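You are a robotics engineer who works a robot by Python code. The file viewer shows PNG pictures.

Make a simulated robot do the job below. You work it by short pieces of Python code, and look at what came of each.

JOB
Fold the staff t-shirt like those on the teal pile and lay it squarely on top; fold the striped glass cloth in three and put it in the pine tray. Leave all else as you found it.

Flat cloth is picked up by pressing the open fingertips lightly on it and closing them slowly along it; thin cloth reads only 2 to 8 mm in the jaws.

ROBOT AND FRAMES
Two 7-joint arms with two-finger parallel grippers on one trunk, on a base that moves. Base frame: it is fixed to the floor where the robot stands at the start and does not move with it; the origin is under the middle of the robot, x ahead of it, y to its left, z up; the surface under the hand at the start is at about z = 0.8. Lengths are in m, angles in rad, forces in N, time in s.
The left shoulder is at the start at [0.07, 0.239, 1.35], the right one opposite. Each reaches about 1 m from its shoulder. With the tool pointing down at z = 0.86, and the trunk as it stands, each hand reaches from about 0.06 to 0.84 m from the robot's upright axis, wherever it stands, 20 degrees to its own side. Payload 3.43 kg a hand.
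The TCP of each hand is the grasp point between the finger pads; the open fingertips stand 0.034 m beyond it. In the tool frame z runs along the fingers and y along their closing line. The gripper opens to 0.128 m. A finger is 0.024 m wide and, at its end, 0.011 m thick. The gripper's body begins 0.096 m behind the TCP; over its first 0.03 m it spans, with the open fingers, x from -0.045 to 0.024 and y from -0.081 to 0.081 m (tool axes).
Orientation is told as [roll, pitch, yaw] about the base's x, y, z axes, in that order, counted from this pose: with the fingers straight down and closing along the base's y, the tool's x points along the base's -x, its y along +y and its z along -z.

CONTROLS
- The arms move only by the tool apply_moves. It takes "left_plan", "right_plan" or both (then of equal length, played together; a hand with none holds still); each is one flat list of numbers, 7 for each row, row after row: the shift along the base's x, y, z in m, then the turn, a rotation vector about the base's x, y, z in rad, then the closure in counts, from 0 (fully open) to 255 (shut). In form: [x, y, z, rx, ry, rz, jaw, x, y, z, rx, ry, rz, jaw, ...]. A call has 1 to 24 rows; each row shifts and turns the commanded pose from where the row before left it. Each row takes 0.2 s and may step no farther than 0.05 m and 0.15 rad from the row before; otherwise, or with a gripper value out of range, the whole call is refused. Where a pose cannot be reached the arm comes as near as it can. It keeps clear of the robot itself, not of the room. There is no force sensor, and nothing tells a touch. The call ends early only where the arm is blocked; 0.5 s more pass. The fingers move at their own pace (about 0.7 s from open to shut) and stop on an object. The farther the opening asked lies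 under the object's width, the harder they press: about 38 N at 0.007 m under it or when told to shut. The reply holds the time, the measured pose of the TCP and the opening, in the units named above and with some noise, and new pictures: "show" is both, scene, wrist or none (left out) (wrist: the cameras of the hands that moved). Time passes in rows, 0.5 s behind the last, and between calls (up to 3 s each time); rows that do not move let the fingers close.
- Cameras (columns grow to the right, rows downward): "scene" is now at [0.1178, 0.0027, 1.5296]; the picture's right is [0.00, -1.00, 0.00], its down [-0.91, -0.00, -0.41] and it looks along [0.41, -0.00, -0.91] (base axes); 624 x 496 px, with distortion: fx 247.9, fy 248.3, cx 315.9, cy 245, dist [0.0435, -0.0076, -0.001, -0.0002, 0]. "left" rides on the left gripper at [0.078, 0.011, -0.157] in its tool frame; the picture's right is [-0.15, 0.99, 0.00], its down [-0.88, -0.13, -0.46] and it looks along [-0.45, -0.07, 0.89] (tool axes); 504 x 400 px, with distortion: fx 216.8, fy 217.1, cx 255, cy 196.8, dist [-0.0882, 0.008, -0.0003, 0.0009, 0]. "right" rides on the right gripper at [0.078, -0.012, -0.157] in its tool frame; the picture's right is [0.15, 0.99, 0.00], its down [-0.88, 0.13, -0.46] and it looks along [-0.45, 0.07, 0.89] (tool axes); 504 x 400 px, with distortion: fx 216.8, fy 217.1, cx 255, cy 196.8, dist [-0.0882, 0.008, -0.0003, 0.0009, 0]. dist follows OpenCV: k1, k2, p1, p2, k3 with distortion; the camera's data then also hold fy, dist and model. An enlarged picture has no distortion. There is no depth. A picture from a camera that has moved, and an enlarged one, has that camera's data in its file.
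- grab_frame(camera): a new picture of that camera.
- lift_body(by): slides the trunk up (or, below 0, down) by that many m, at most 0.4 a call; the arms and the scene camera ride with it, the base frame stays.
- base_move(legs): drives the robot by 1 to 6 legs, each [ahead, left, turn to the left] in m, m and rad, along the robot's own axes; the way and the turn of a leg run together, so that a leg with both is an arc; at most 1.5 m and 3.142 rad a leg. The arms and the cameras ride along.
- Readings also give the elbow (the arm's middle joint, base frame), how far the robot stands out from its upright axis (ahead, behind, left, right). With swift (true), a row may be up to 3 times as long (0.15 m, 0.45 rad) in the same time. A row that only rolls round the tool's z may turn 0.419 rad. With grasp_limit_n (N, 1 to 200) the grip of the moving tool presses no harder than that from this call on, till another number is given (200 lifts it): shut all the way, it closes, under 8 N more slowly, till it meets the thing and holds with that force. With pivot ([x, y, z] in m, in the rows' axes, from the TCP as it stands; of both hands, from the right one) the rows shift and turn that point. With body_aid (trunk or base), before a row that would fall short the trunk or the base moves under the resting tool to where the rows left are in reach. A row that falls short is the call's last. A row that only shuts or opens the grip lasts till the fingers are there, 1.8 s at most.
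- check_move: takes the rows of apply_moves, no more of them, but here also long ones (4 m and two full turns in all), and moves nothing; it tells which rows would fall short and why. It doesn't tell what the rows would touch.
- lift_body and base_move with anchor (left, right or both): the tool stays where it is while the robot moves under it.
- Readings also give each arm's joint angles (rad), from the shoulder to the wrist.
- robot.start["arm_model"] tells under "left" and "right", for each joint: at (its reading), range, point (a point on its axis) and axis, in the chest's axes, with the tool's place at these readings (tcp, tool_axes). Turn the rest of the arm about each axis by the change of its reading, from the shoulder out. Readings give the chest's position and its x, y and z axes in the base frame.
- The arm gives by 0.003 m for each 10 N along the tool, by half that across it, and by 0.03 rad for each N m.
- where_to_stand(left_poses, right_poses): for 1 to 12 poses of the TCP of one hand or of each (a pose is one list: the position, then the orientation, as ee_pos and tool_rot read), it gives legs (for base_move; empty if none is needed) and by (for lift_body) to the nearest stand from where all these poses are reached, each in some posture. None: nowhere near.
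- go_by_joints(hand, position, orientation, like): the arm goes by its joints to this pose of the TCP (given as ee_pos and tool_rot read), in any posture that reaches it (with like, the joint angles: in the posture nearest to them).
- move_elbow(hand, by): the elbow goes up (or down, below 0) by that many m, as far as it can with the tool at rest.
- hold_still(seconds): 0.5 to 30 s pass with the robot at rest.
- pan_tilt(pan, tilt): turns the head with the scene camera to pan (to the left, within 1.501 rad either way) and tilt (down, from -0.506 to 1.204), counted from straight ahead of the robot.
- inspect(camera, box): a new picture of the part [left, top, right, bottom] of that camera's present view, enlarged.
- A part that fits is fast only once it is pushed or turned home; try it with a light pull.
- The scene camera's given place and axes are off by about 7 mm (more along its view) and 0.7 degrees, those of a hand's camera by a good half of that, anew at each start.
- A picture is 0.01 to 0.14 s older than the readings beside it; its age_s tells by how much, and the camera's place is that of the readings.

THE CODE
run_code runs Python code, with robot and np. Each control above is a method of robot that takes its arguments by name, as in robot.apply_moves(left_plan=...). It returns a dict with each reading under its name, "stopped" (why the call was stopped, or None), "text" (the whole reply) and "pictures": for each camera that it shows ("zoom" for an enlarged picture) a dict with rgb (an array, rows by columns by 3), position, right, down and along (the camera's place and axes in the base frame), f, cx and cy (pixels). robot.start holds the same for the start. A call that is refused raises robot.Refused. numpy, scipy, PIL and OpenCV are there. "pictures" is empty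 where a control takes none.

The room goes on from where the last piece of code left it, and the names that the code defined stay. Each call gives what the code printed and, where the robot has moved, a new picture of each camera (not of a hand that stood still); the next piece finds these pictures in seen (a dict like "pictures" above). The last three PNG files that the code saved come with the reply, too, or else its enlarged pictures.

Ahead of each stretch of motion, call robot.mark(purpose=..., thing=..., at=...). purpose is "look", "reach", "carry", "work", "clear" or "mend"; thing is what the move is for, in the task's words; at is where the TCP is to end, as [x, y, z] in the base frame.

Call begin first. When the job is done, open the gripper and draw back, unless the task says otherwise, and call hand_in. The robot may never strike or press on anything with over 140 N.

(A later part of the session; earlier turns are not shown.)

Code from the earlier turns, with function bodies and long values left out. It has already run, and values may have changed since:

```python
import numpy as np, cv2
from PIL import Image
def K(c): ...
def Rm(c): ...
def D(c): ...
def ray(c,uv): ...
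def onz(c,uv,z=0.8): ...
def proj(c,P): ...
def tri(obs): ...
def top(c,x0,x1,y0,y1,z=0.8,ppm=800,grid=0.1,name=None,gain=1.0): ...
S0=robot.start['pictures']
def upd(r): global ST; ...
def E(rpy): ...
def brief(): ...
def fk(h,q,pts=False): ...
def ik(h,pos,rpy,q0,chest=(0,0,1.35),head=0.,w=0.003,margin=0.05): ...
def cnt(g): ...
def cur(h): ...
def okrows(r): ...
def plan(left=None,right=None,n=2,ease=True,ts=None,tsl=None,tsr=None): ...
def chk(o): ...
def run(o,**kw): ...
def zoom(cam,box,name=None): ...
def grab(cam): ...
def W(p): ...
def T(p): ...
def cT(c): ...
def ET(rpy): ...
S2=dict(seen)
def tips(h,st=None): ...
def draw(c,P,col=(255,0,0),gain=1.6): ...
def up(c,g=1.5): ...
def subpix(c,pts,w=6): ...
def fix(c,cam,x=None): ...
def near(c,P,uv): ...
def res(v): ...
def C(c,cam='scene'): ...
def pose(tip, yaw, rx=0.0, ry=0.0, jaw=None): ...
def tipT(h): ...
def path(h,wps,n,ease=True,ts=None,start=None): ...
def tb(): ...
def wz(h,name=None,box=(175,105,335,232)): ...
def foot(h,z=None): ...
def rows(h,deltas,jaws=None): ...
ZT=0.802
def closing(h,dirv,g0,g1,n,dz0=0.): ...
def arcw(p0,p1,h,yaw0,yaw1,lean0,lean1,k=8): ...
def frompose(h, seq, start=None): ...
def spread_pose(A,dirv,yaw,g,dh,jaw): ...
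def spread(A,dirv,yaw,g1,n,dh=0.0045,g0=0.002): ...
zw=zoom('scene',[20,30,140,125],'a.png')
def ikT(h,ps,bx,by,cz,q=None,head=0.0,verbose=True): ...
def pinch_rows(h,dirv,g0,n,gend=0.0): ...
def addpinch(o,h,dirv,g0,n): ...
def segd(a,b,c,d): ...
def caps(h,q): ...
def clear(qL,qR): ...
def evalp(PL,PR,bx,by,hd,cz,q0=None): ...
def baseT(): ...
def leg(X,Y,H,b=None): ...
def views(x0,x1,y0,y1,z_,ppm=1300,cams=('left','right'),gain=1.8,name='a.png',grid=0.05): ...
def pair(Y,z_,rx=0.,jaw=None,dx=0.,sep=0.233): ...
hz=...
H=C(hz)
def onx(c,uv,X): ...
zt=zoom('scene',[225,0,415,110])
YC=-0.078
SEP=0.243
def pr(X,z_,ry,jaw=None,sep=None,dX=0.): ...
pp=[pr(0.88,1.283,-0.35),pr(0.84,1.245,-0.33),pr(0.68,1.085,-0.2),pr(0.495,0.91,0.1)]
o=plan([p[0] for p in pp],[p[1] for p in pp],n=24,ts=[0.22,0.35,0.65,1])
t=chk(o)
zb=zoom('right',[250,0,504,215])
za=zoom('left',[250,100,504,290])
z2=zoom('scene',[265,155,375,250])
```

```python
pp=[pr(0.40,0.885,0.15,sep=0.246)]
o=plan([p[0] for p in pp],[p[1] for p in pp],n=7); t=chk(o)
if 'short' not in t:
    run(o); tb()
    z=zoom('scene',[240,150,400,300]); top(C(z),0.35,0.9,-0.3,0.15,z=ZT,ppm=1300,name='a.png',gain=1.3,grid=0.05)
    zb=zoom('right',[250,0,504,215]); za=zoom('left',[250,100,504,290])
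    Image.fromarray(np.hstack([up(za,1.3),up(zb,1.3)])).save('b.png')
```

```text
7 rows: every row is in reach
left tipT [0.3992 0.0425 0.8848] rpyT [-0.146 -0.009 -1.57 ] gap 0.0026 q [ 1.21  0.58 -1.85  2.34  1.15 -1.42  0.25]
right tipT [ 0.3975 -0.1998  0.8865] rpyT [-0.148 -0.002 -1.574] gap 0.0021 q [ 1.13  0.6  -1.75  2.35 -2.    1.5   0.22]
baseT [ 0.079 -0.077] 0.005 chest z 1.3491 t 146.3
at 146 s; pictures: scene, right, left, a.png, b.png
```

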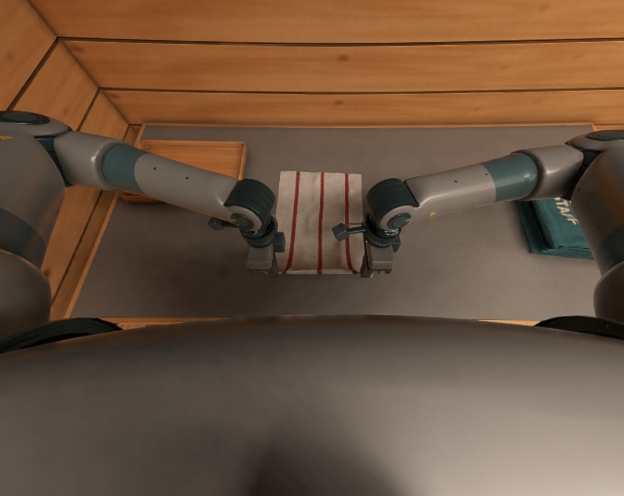

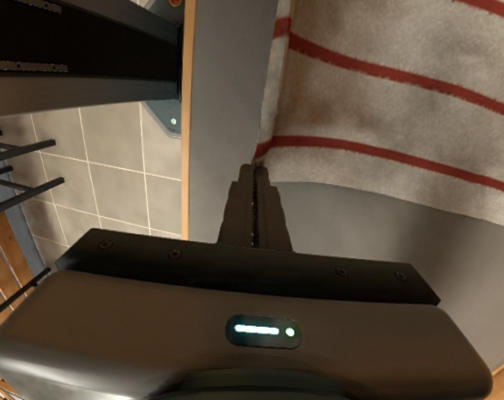

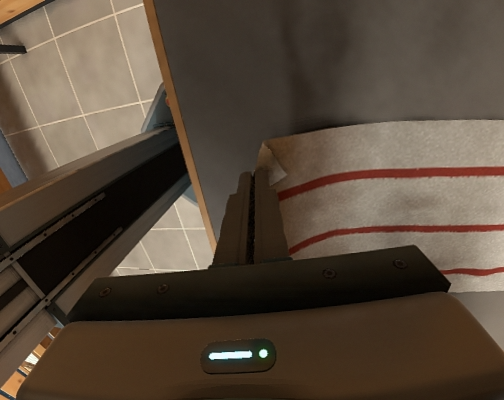

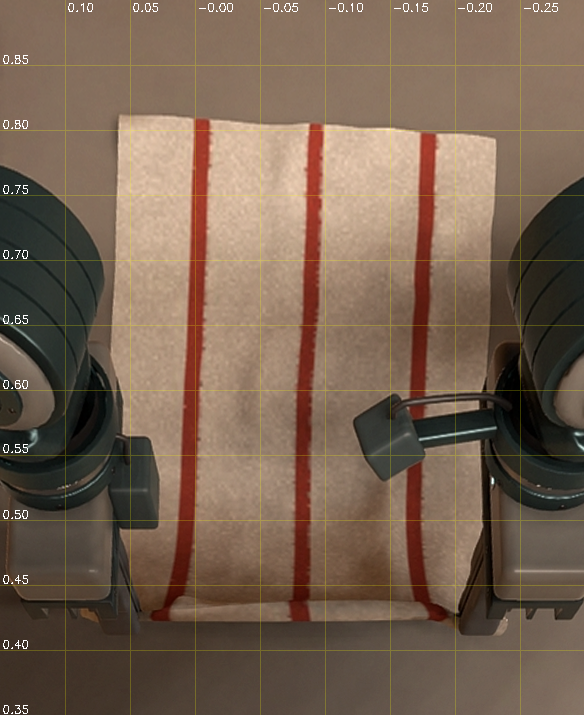

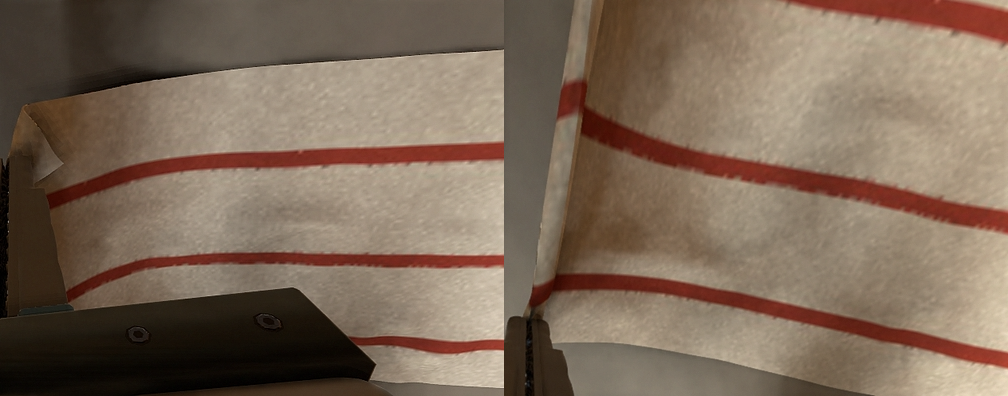

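```python
YC=-0.080
pp=[pr(0.465,0.905,0.15,sep=0.246,dX=0.002),pr(0.53,0.865,0.2,sep=0.246,dX=0.004),pr(0.575,0.825,0.15,sep=0.246,dX=0.005)]
o=plan([p[0] for p in pp],[p[1] for p in pp],n=12); t=chk(o)
if 'short' not in t:
    robot.mark(purpose='work',thing='striped glass cloth, fold the first third',at=list(pp[-1][0][0]))
    run(o); tb()
    z=zoom('scene',[240,150,400,300]); top(C(z),0.35,0.9,-0.3,0.15,z=ZT+0.003,ppm=1300,name='a.png',gain=1.3,grid=0.05)
    zb=zoom('right',[130,0,400,215]); za=zoom('left',[130,90,400,290])
    Image.fromarray(np.hstack([up(za,1.3),up(zb,1.3)])).save('b.png')
```

```text
12 rows: every row is in reach
left tipT [0.5799 0.0416 0.8238] rpyT [-0.16   0.004 -1.57 ] gap 0.0022 q [ 1.24  0.5  -1.81  1.74  1.35 -1.28 -0.28]
right tipT [ 0.5707 -0.2014  0.8251] rpyT [-0.158  0.004 -1.569] gap 0.0021 q [ 1.16  0.54 -1.7   1.78 -1.85  1.35 -0.29]
baseT [ 0.079 -0.077] 0.005 chest z 1.3491 t 149.4
at 149 s; pictures: scene, right, left, a.png, b.png
```

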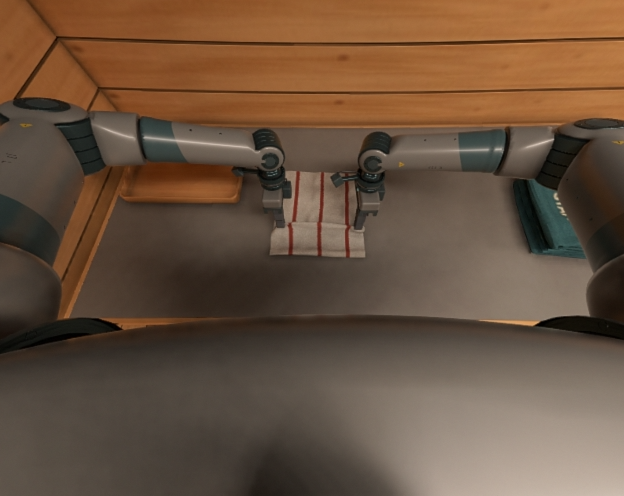

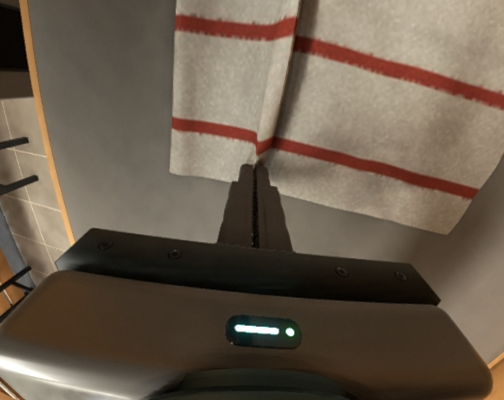

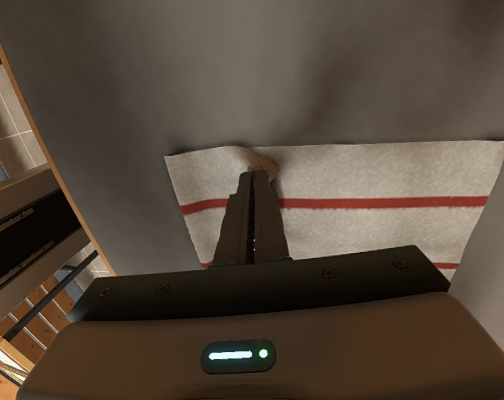

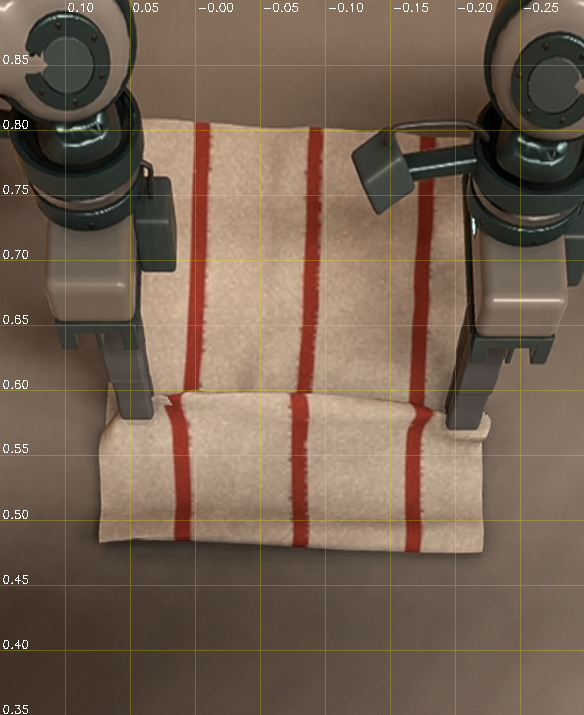

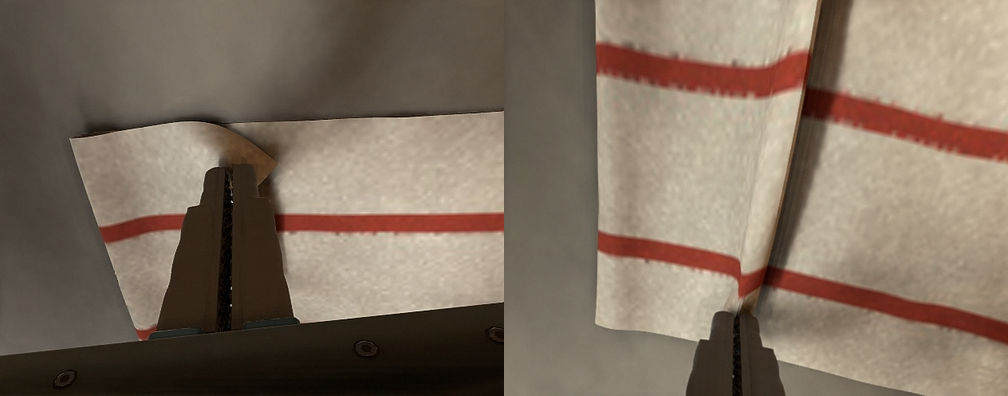

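```python
pp=[pr(0.586,0.815,0.05,sep=0.248,dX=0.005),pr(0.592,0.8068,0,sep=0.248,dX=0.005)]
o=plan([p[0] for p in pp],[p[1] for p in pp],n=4,ease=False)
gs=np.linspace(0.002,0.038,5)
for h in o:
    o[h]=np.vstack([o[h],rows(h,[[0.0045,0,0]]*4+[[0,0,0.003],[0.004,0,0.02],[0.02,0,0.03]],[255]+[round(cnt(g)) for g in gs[1:]]+[round(cnt(0.038))]*2)])
t=chk(o)
if 'short' not in t:
    run(o); tb()
    z=zoom('scene',[240,150,400,300]); top(C(z),0.35,0.9,-0.3,0.15,z=ZT+0.003,ppm=1300,name='a.png',gain=1.3,grid=0.05)
    zb=zoom('right',[130,0,450,235]); za=zoom('left',[130,70,450,290])
    Image.fromarray(np.hstack([up(za,1.3),up(zb,1.3)])).save('b.png')
```

```text
11 rows: every row is in reach
left tipT [0.638  0.0478 0.8596] rpyT [ 0.003  0.012 -1.569] gap 0.0377 q [ 1.31  0.51 -1.8   1.76  1.26 -1.28 -0.25]
right tipT [ 0.6293 -0.209   0.858 ] rpyT [-0.005 -0.013 -1.572] gap 0.038 q [ 1.22  0.55 -1.69  1.78 -1.94  1.36 -0.27]
baseT [ 0.079 -0.077] 0.005 chest z 1.3506 t 152.4
at 152 s; pictures: scene, right, left, a.png, b.png
```

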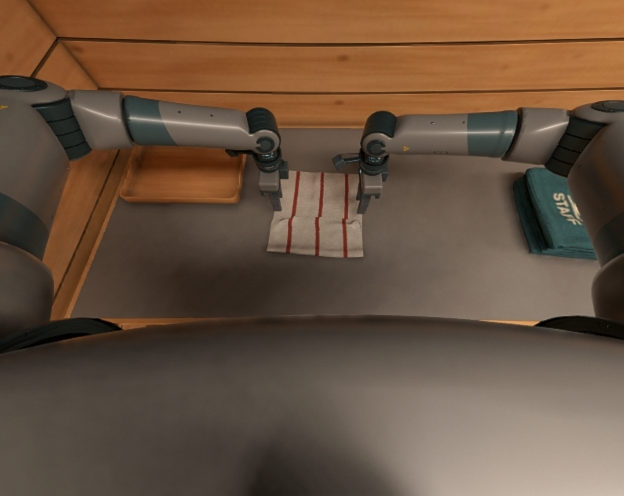

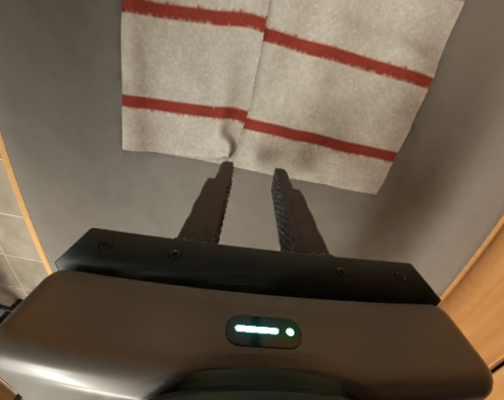

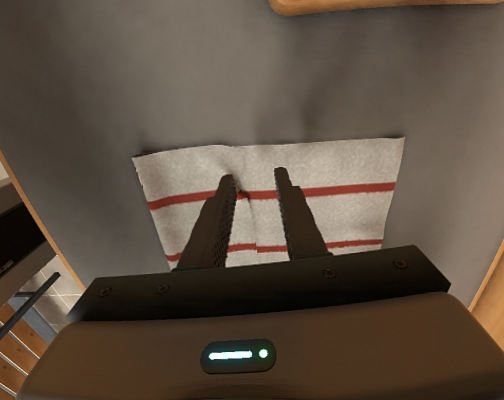

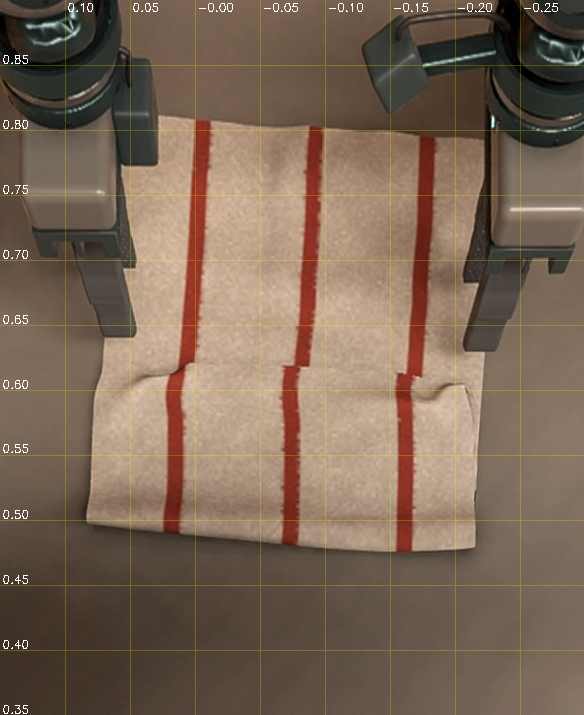

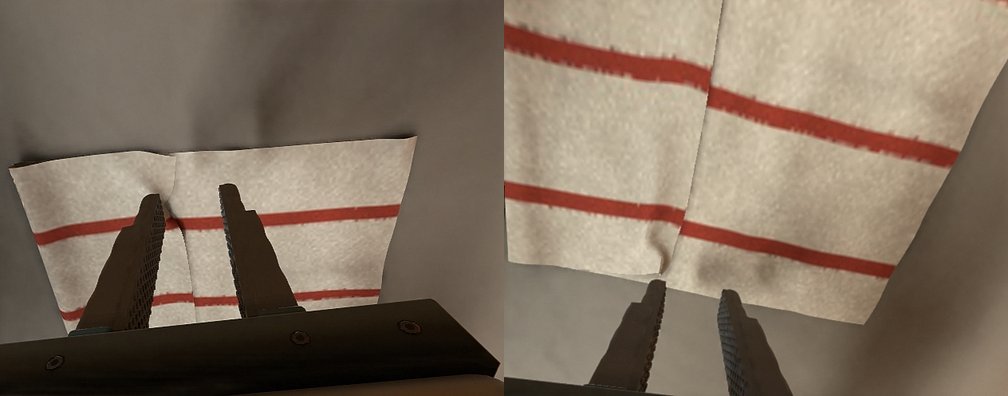

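```python
cl_=onz(C(za,'left'),[(417,136),(382,290),(10,167)],0.802); cr_=onz(C(zb,'right'),[(864-504,324),(955-504,165),(4,262)],0.802); print(cl_,cr_)
a_=-0.06; ex=np.array([np.cos(a_),np.sin(a_)]); ey=np.array([-np.sin(a_),np.cos(a_)]); yy=-np.pi/2+a_
g0=0.029
gl=cl_[0,:2]-ey*0.016-ex*(0.004+g0/2); gr=cr_[0,:2]+ey*0.016-ex*(0.004+g0/2); print(gl,gr)
L=[pose([gl[0]-0.03,gl[1],0.85],yy,jaw=cnt(g0)),pose([*gl,0.82],yy,jaw=cnt(g0))]
Rr=[pose([gr[0]-0.03,gr[1],0.85],yy,jaw=cnt(g0)),pose([*gr,0.82],yy,jaw=cnt(g0))]
o=plan(L,Rr,n=7); t=chk(o)
if 'short' not in t:
    robot.mark(purpose='reach',thing='striped glass cloth, far corners',at=list(pose([*gl,0.80],yy)[0]))
    run(o); tb()
    za=wz('left'); zb=wz('right')
    Image.fromarray(np.hstack([draw(C(za,'left'),foot('left',0.802),gain=1.2),draw(C(zb,'right'),foot('right',0.802),gain=1.2)])).save('a.png')
    z=zoom('scene',[258,195,375,265]); Image.fromarray(up(z,1.4)).save('b.png')
```

```text
[[ 0.8156789   0.05819646  0.802     ]
 [ 0.80763495 -0.0913672   0.802     ]
 [ 0.49199249  0.07992099  0.802     ]] [[ 0.79557655 -0.23054535  0.802     ]
 [ 0.8073268  -0.09636024  0.802     ]
 [ 0.47238544 -0.21828964  0.802     ]]
[0.79625276 0.04333458] [ 0.77806927 -0.2134648 ]
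7 rows: every row is in reach
left tipT [0.7963 0.0444 0.8209] rpyT [ 0.     0.004 -1.629] gap 0.0288 q [ 1.26  0.26 -1.73  1.01  1.43 -1.21 -0.83]
right tipT [ 0.7776 -0.2139  0.8203] rpyT [ 0.    -0.006 -1.629] gap 0.0291 q [ 1.21  0.34 -1.63  1.14 -1.82  1.27 -0.66]
baseT [ 0.079 -0.077] 0.005 chest z 1.3486 t 154.3
at 154 s; pictures: scene, right, left, a.png, b.png
```

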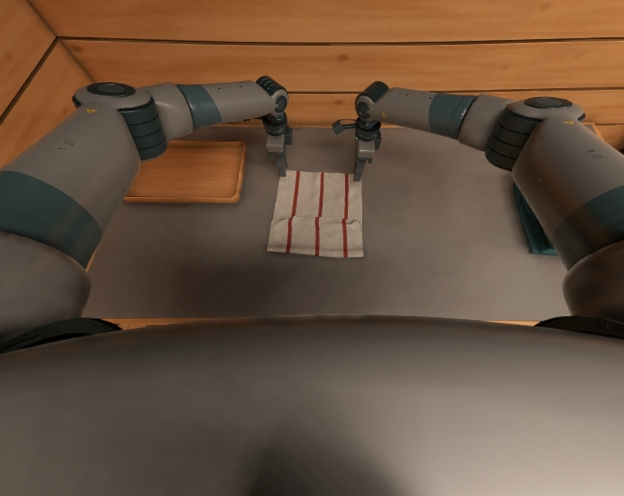

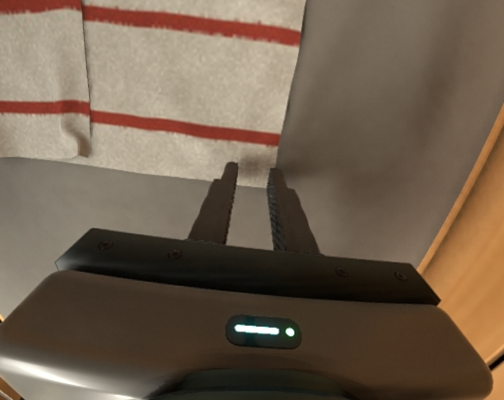

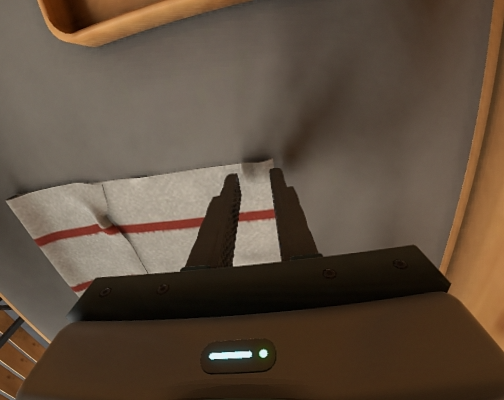

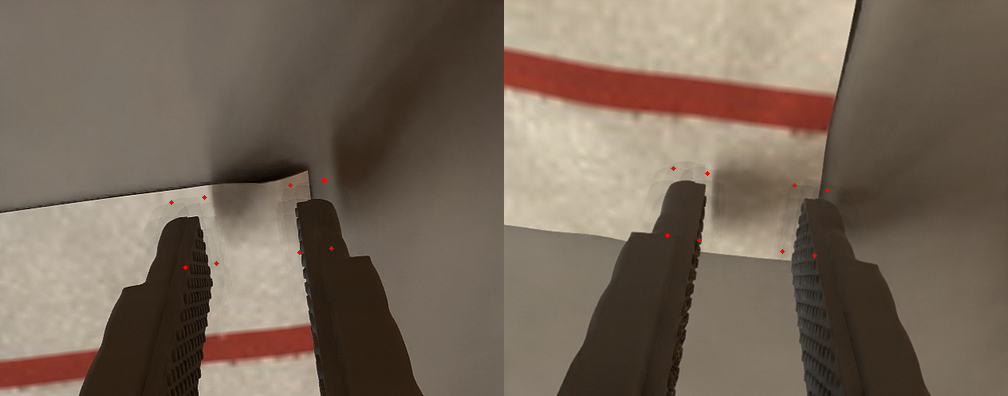

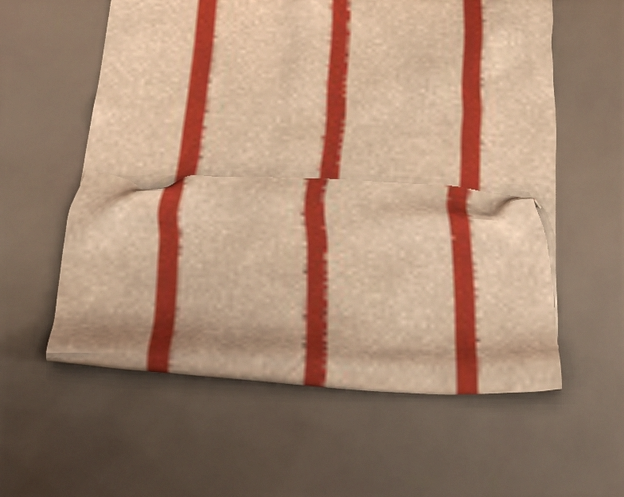

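```python
zb=zoom('right',[35,75,145,175]); za=zoom('left',[55,165,175,275])
Image.fromarray(cv2.resize(np.hstack([up(za,1.3),up(zb,1.2)]),None,fx=1.3,fy=1.3)).save('a.png')
```

```text
at 154 s; pictures: a.png
```

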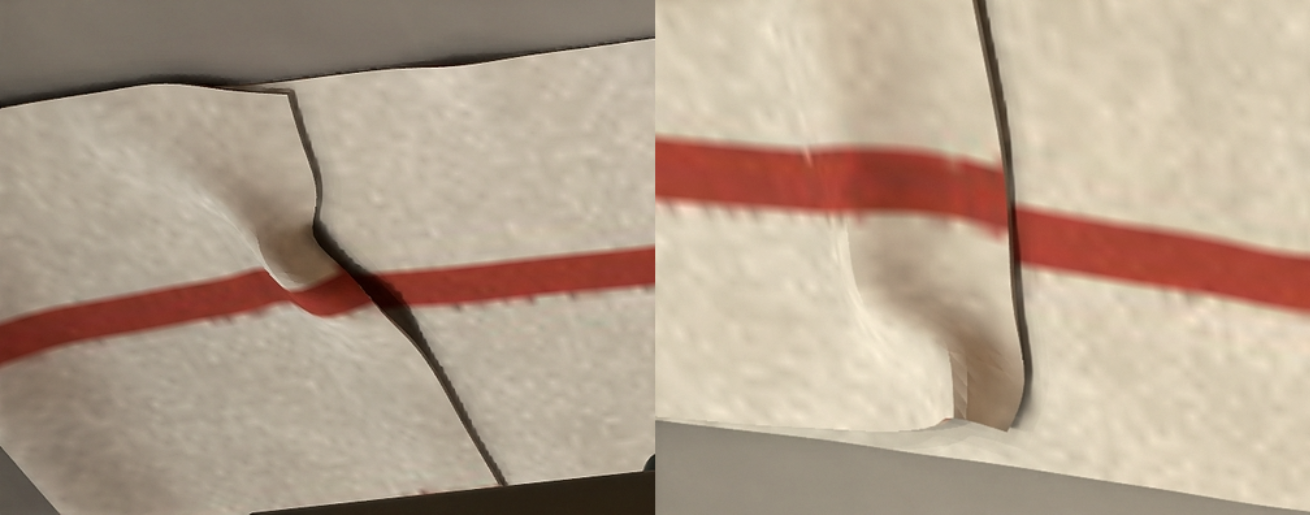

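```python
gl2=gl+ex*0.002; gr2=gr+ex*0.005
L=[pose([*gl2,0.811],yy),pose([*gl2,0.7985],yy)]
Rr=[pose([*gr2,0.811],yy),pose([*gr2,0.7985],yy)]
o=plan(L,Rr,n=3,ease=False,ts=[0.34,1])
addpinch(o,'left',-ex,g0,5); addpinch(o,'right',-ex,g0,5)
t=chk(o)
if 'short' not in t:
    run(o); tb()
    za=wz('left'); zb=wz('right')
    Image.fromarray(np.hstack([up(za,1.3),up(zb,1.2)])).save('a.png')
```

```text
10 rows: every row is in reach
left tipT [0.7878 0.0442 0.8013] rpyT [ 0.005 -0.005 -1.631] gap 0.0018 q [ 1.23  0.27 -1.72  1.02  1.4  -1.18 -0.83]
right tipT [ 0.7714 -0.2104  0.8028] rpyT [ 0.014  0.005 -1.639] gap 0.0002 q [ 1.18  0.35 -1.63  1.14 -1.84  1.23 -0.65]
baseT [ 0.079 -0.077] 0.005 chest z 1.3495 t 157.0
at 157 s; pictures: scene, right, left, a.png
```

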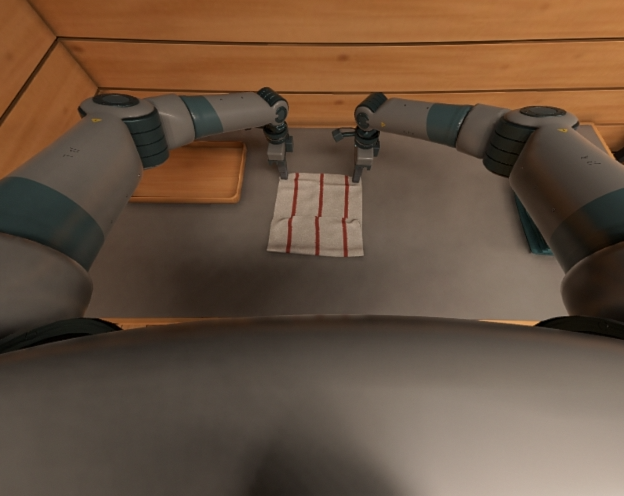

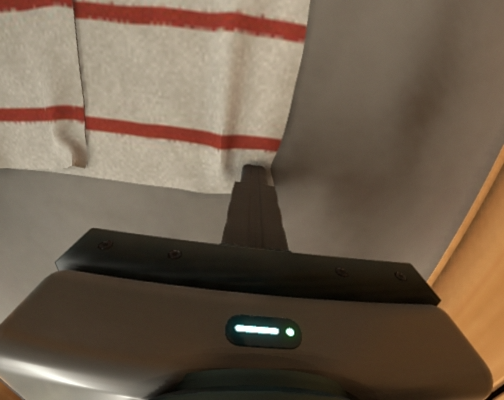

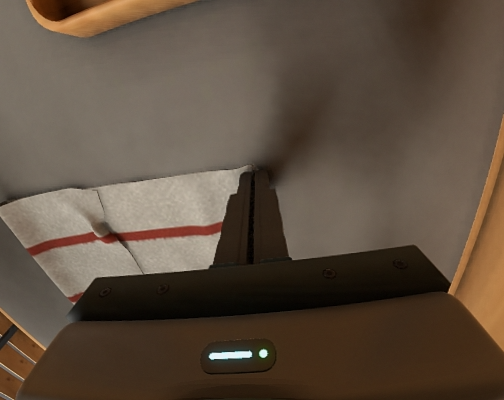

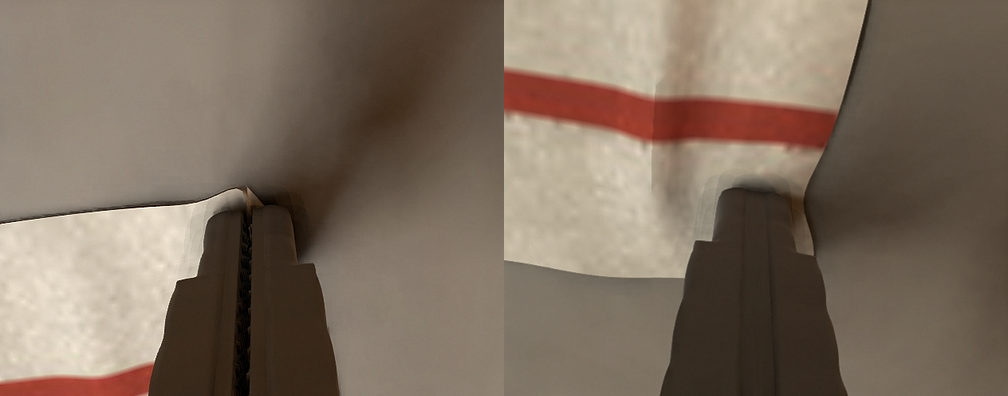

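```python
g1=0.037; gr3=np.array([0.7955,-0.2305])+ey*0.017-ex*(0.006+g1/2)
o={'right':rows('right',[[0.006,0,0],[0.005,0,0],[0,0,0.012]],[255,255,255])}
robot.mark(purpose='mend',thing='striped glass cloth, far right corner',at=list(pose([*gr3,0.80],yy)[0]))
run(o)
o=plan(right=[pose([*gr3,0.812],yy,0,-0.008,cnt(g1))],n=3,ease=False); run(o); tb()
zb=wz('right'); Image.fromarray(draw(C(zb,'right'),foot('right',0.802),gain=1.2)).save('a.png')
```

```text
left tipT [0.7876 0.0442 0.8013] rpyT [ 0.003 -0.005 -1.631] gap 0.0018 q [ 1.23  0.27 -1.72  1.02  1.4  -1.18 -0.83]
right tipT [ 0.7733 -0.2106  0.8119] rpyT [ 0.009 -0.002 -1.629] gap 0.0369 q [ 1.2   0.35 -1.63  1.15 -1.84  1.25 -0.65]
baseT [ 0.079 -0.077] 0.005 chest z 1.3495 t 159.9
at 160 s; pictures: scene, right, a.png
```

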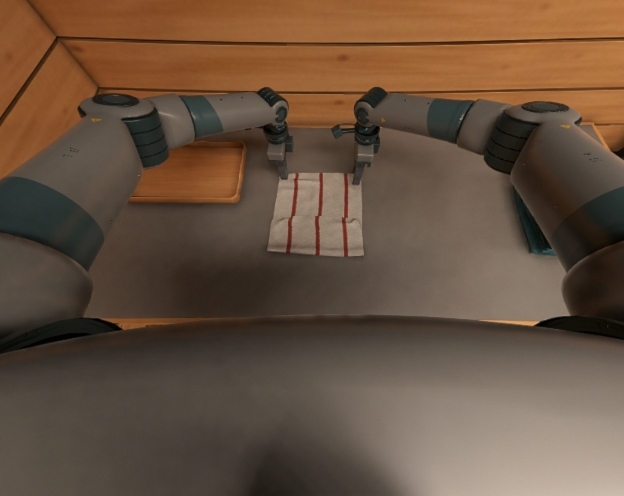

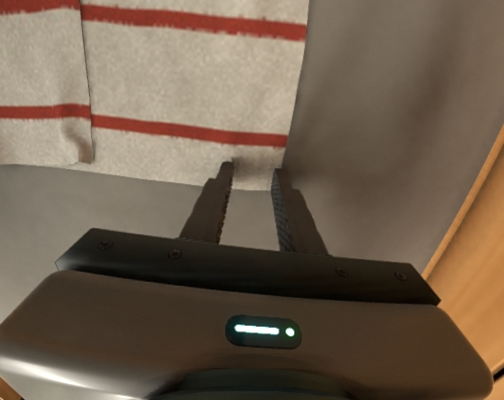

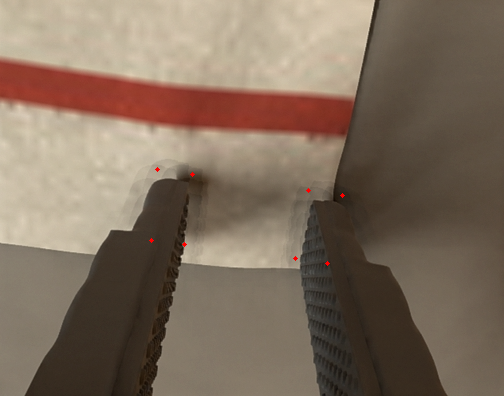

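```python
o=plan(right=[pose([gr3[0]+0.001,gr3[1],0.798],yy,0,-0.008)],n=2,ease=False)
addpinch(o,'right',-ex,g1,6); run(o); tb()
zb=wz('right'); Image.fromarray(up(zb,1.2)).save('a.png')
```

```text
left tipT [0.7875 0.0442 0.8013] rpyT [ 0.005 -0.005 -1.631] gap 0.0018 q [ 1.23  0.27 -1.72  1.02  1.41 -1.18 -0.83]
right tipT [ 0.7582 -0.2096  0.8026] rpyT [ 0.007  0.    -1.625] gap 0.0027 q [ 1.18  0.36 -1.64  1.2  -1.86  1.24 -0.62]
baseT [ 0.079 -0.077] 0.005 chest z 1.3495 t 162.2
at 162 s; pictures: scene, right, a.png
```

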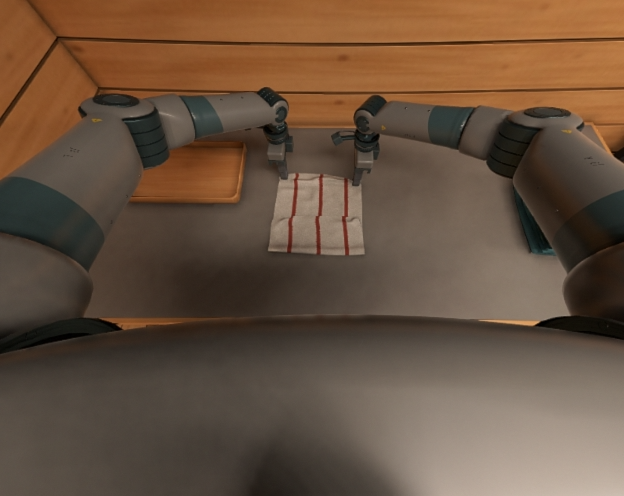

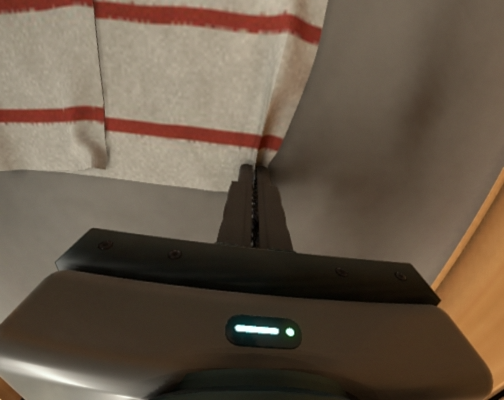

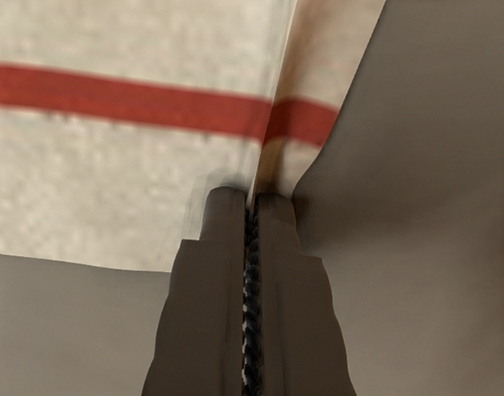

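```python
L=arcw(tipT('left'),[0.548,0.056,0.83],0.075,yy,yy,(0,0),(0,-0.62))
Rr=arcw(tipT('right'),[0.545,-0.1975,0.83],0.062,yy,yy,(0,0),(0,-0.62))
o=plan(L,Rr,n=15,ts=np.arange(1,9)/8); t=chk(o)
if 'short' not in t:
    robot.mark(purpose='work',thing='striped glass cloth, fold the last third',at=list(L[-1][0]))
    run(o); tb()
    z=zoom('scene',[240,170,400,300]); top(C(z),0.42,0.75,-0.3,0.15,z=ZT+0.006,ppm=1500,name='a.png',gain=1.3,grid=0.05)
    zb=zoom('right',[130,0,400,215]); za=zoom('left',[130,90,400,290])
    Image.fromarray(np.hstack([up(za,1.3),up(zb,1.3)])).save('b.png')
```

```text
15 rows: every row is in reach
left tipT [0.5468 0.0558 0.8271] rpyT [ 0.613  0.038 -1.62 ] gap 0.0018 q [ 1.05  0.56 -2.04  2.25  0.16 -1.57  0.33]
right tipT [ 0.5425 -0.1985  0.824 ] rpyT [ 0.612  0.036 -1.622] gap 0.0027 q [ 1.42  0.22 -2.56  2.24 -2.86  1.45  1.04]
baseT [ 0.079 -0.078] 0.005 chest z 1.3492 t 166.3
at 166 s; pictures: scene, right, left, a.png, b.png
```

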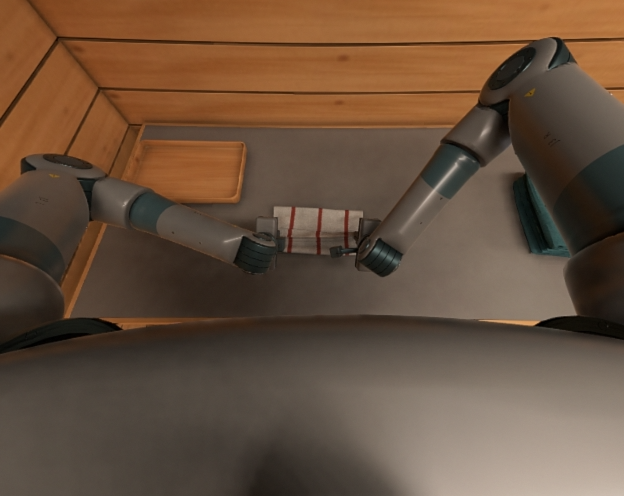

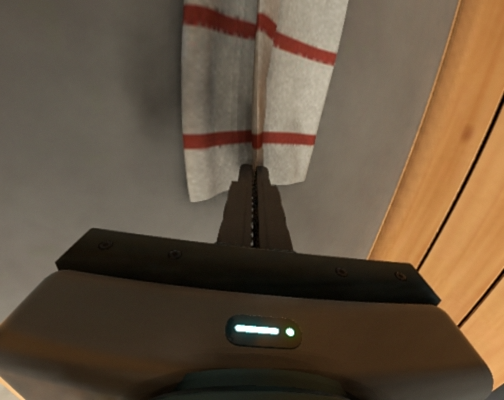

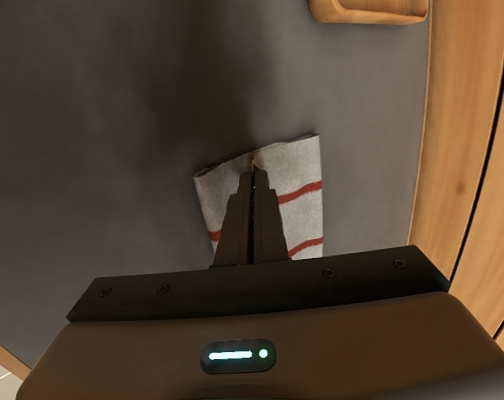

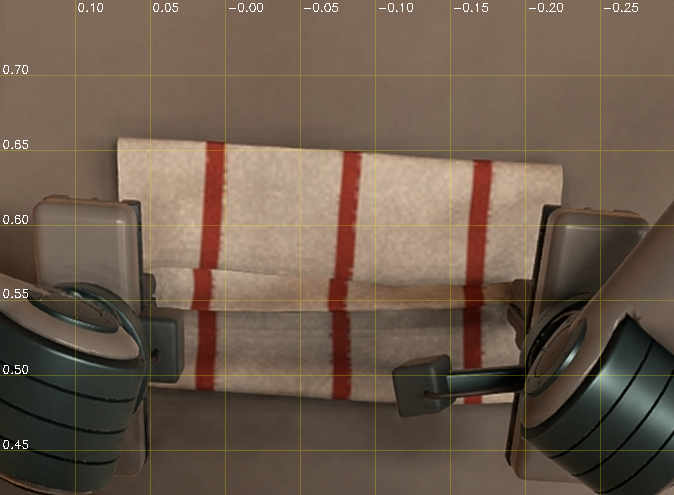

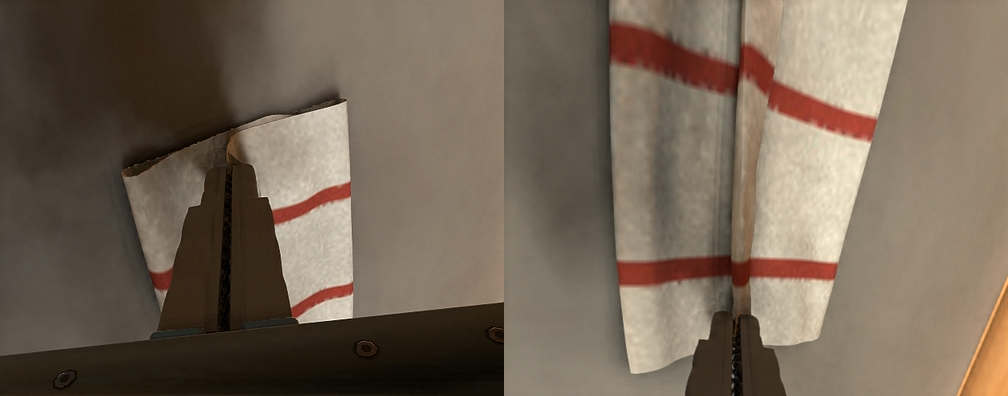

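```python
def two(dx,z_,ry,jaw=None):
    return pose([0.547+dx,0.056-0.06*dx,z_],yy,0,ry,jaw),pose([0.544+dx,-0.198-0.06*dx,z_],yy,0,ry,jaw)
pp=[two(-0.005,0.824,-0.5),two(-0.012,0.819,-0.42),two(-0.02,0.818,-0.25,cnt(0.02)),two(-0.048,0.8175,0,cnt(0.02)),two(-0.078,0.823,0.05,cnt(0.02)),two(-0.075,0.865,0.05,cnt(0.04))]
o=plan([p[0] for p in pp],[p[1] for p in pp],n=14,ease=False,ts=np.array([1,3,5,8,11,14])/14); t=chk(o)
if 'short' not in t:
    run(o); tb()
    z=zoom('scene',[240,170,400,300]); top(C(z),0.42,0.75,-0.3,0.15,z=ZT+0.006,ppm=1500,name='a.png',gain=1.3,grid=0.05)
    zb=zoom('right',[200,0,470,215]); za=zoom('left',[200,90,470,290])
    Image.fromarray(np.hstack([up(za,1.3),up(zb,1.3)])).save('b.png')
```

```text
14 rows: every row is in reach
left tipT [0.4718 0.0601 0.8661] rpyT [-0.046 -0.006 -1.632] gap 0.0397 q [ 1.26  0.62 -1.9   2.22  1.1  -1.33  0.06]
right tipT [ 0.4673 -0.1955  0.8657] rpyT [-0.044 -0.002 -1.635] gap 0.0397 q [ 1.46  0.49 -2.15  2.22 -2.02  1.13  0.35]
baseT [ 0.079 -0.077] 0.005 chest z 1.3489 t 169.8
at 170 s; pictures: scene, right, left, a.png, b.png
```

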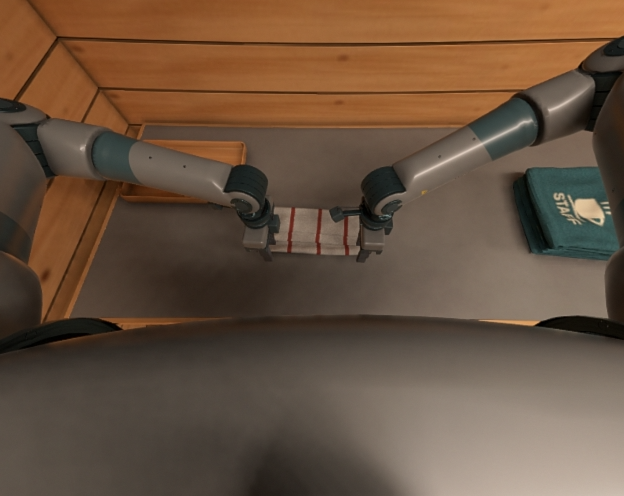

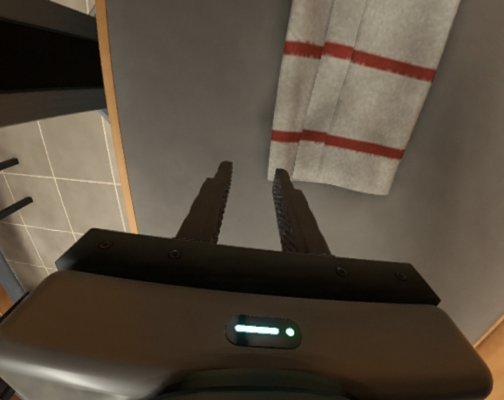

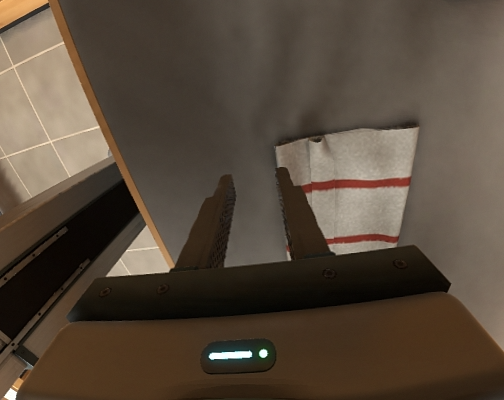

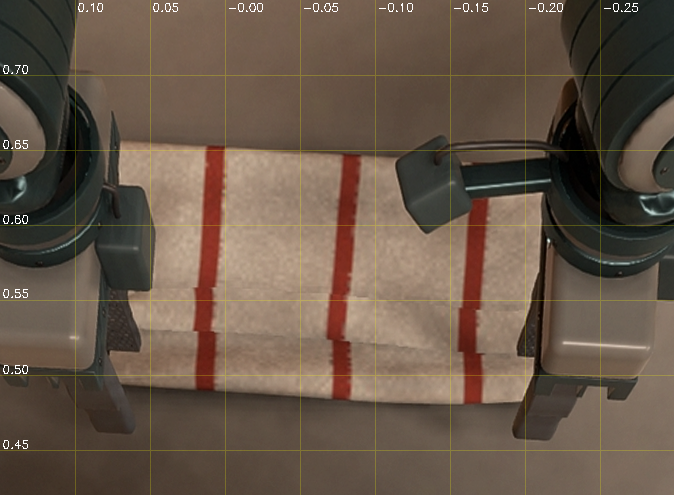

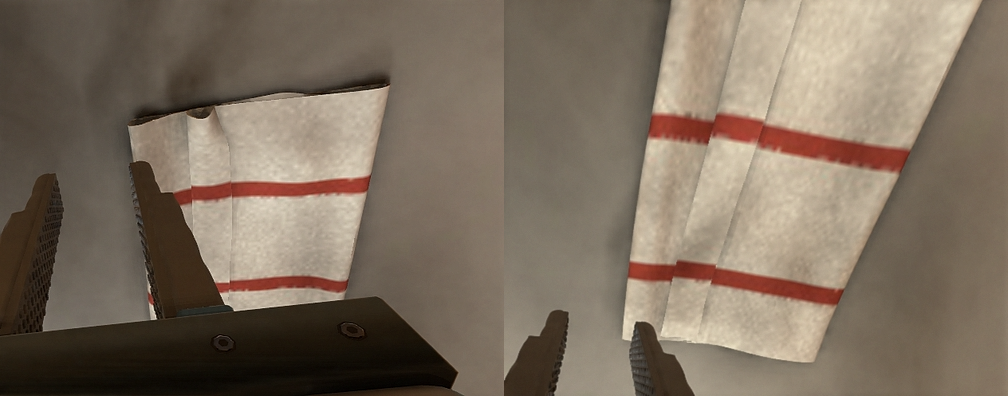

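```python
AL=np.array([0.585,0.024,0.8025]); AR=np.array([0.572,-0.170,0.8025]); dh=0.002
L=[spread_pose(AL+[-0.02,0.005,0.045],-ex,yy,0.002,dh,cnt(0.002)),spread_pose(AL+[0,0,0.022],-ex,yy,0.002,dh,None),spread_pose(AL,-ex,yy,0.002,dh,None)]
Rr=[spread_pose(AR+[-0.02,-0.005,0.045],-ex,yy,0.002,dh,cnt(0.002)),spread_pose(AR+[0,0,0.022],-ex,yy,0.002,dh,None),spread_pose(AR,-ex,yy,0.002,dh,None)]
o=plan(L,Rr,n=9,ts=[0.55,0.78,1])
sl=spread(AL,-ex,yy,0.078,8,dh); sr=spread(AR,-ex,yy,0.078,8,dh)
o['left']=np.vstack([o['left'],frompose('left',sl,L[-1][:2])])
o['right']=np.vstack([o['right'],frompose('right',sr,Rr[-1][:2])])
t=chk(o)
if 'short' not in t and all(okrows(r) for r in o.values()):
    robot.mark(purpose='work',thing='striped glass cloth, smooth the top edge flat',at=list(sl[-1][0]))
    run(o); tb()
    z=zoom('scene',[240,170,400,300]); top(C(z),0.42,0.75,-0.3,0.15,z=ZT+0.006,ppm=1500,name='a.png',gain=1.3,grid=0.05)
    zb=zoom('right',[130,0,400,235]); za=zoom('left',[130,70,400,280])
    Image.fromarray(np.hstack([up(za,1.3),up(zb,1.3)])).save('b.png')
```

```text
18 rows: every row is in reach
left tipT [0.5399 0.0277 0.803 ] rpyT [-0.018  0.    -1.631] gap 0.0776 q [ 1.21  0.49 -1.9   1.92  1.09 -1.24 -0.07]
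right tipT [ 0.5286 -0.1657  0.8039] rpyT [-0.019  0.003 -1.63 ] gap 0.0781 q [ 1.39  0.39 -2.16  1.94 -2.    1.04  0.21]
baseT [ 0.079 -0.077] 0.005 chest z 1.3488 t 173.7
at 174 s; pictures: scene, right, left, a.png, b.png
```

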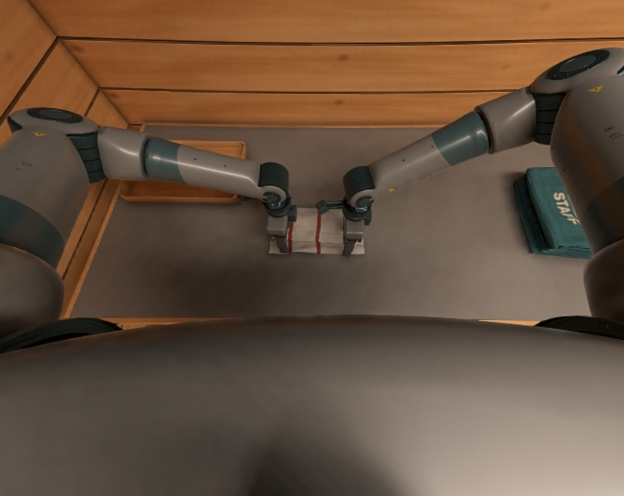

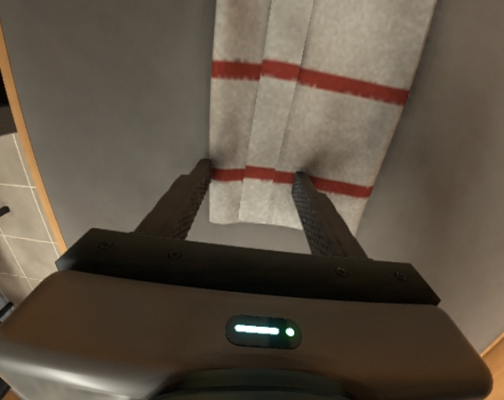

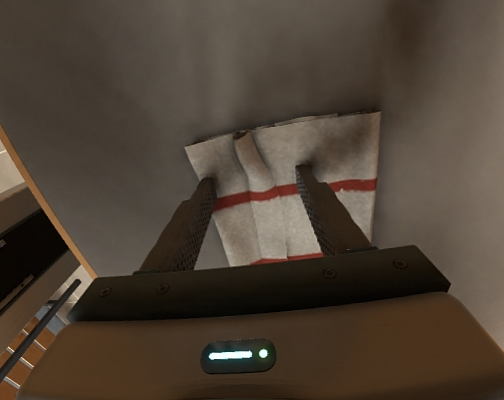

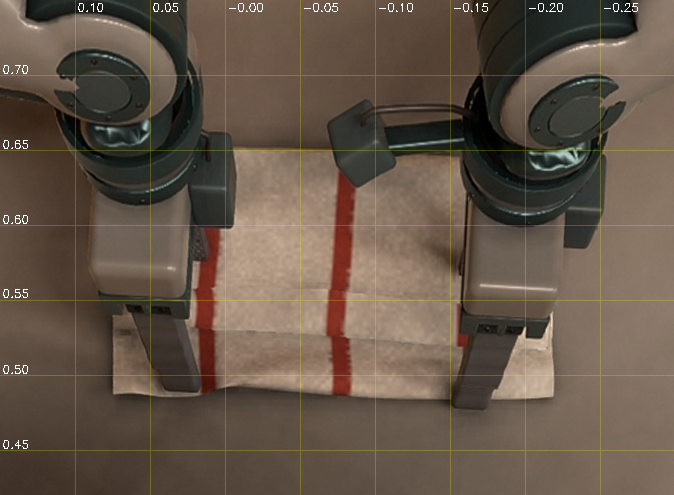

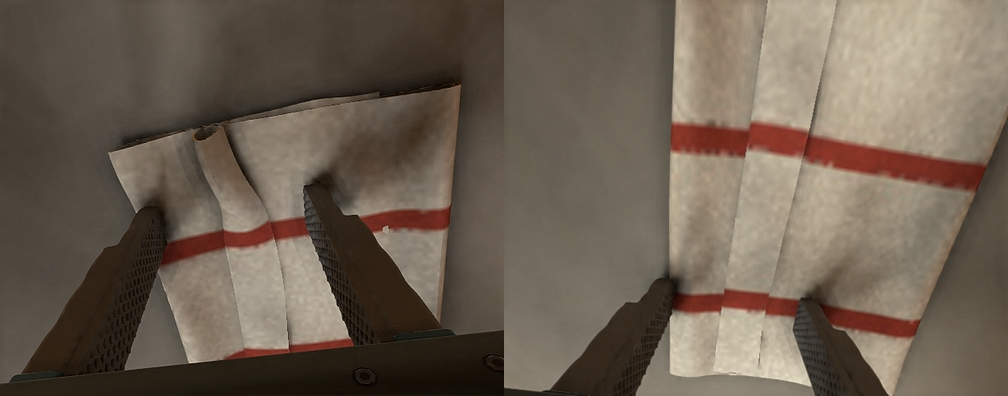

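```python
zw2=zoom('scene',[40,20,160,140],'a.png')
sc=grab('scene')
print(tri([(C(S0['scene']),(20+352/5-.4,10+392/5-.4)),(C(zw),(130,208)),(C(sc),(101,89))]))
print(tri([(C(S0['scene']),(46.5,37.5)),(C(sc),(58,38))]))
# wall foot line in the first left picture of the second stand
print(onz(C(S2['left'],'left'),[(376,70),(377,5)],0.0))
ims=[top(C(c),0.62,1.05,0.12,0.68,z=0.835,ppm=1100,gain=1.2,grid=0.05) for c in(S0['scene'],S2['scene'])]
Image.fromarray(np.hstack(ims)).save('b.png')
for a,b in [((243,131),(191,121)),((243,187),(180,177)),((135,137),(87,120))]: print(tri([(C(S0['scene']),a),(C(S2['scene']),b)]))
```

```text
(array([1.03985684, 0.66556279, 0.93217896]), [0.002708596139058548, 0.0015449177377864086, 0.004198038411346147])
(array([1.07284644, 0.69304792, 1.06042376]), [0.0008084022512567027, 0.0008084022512567965])
[[0.26944031 0.71926967 0.        ]
 [0.00442678 0.71517028 0.        ]]
(array([0.92589049, 0.18633974, 0.82541871]), [0.0014982051066571077, 0.0014982051066574592])
(array([0.6870635 , 0.19267878, 0.79768562]), [0.0010499905697822168, 0.0010499905697821626])
(array([0.93326583, 0.58098481, 0.8184479 ]), [0.0014340958468115569, 0.0014340958468115406])
at 174 s; pictures: a.png, b.png
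```

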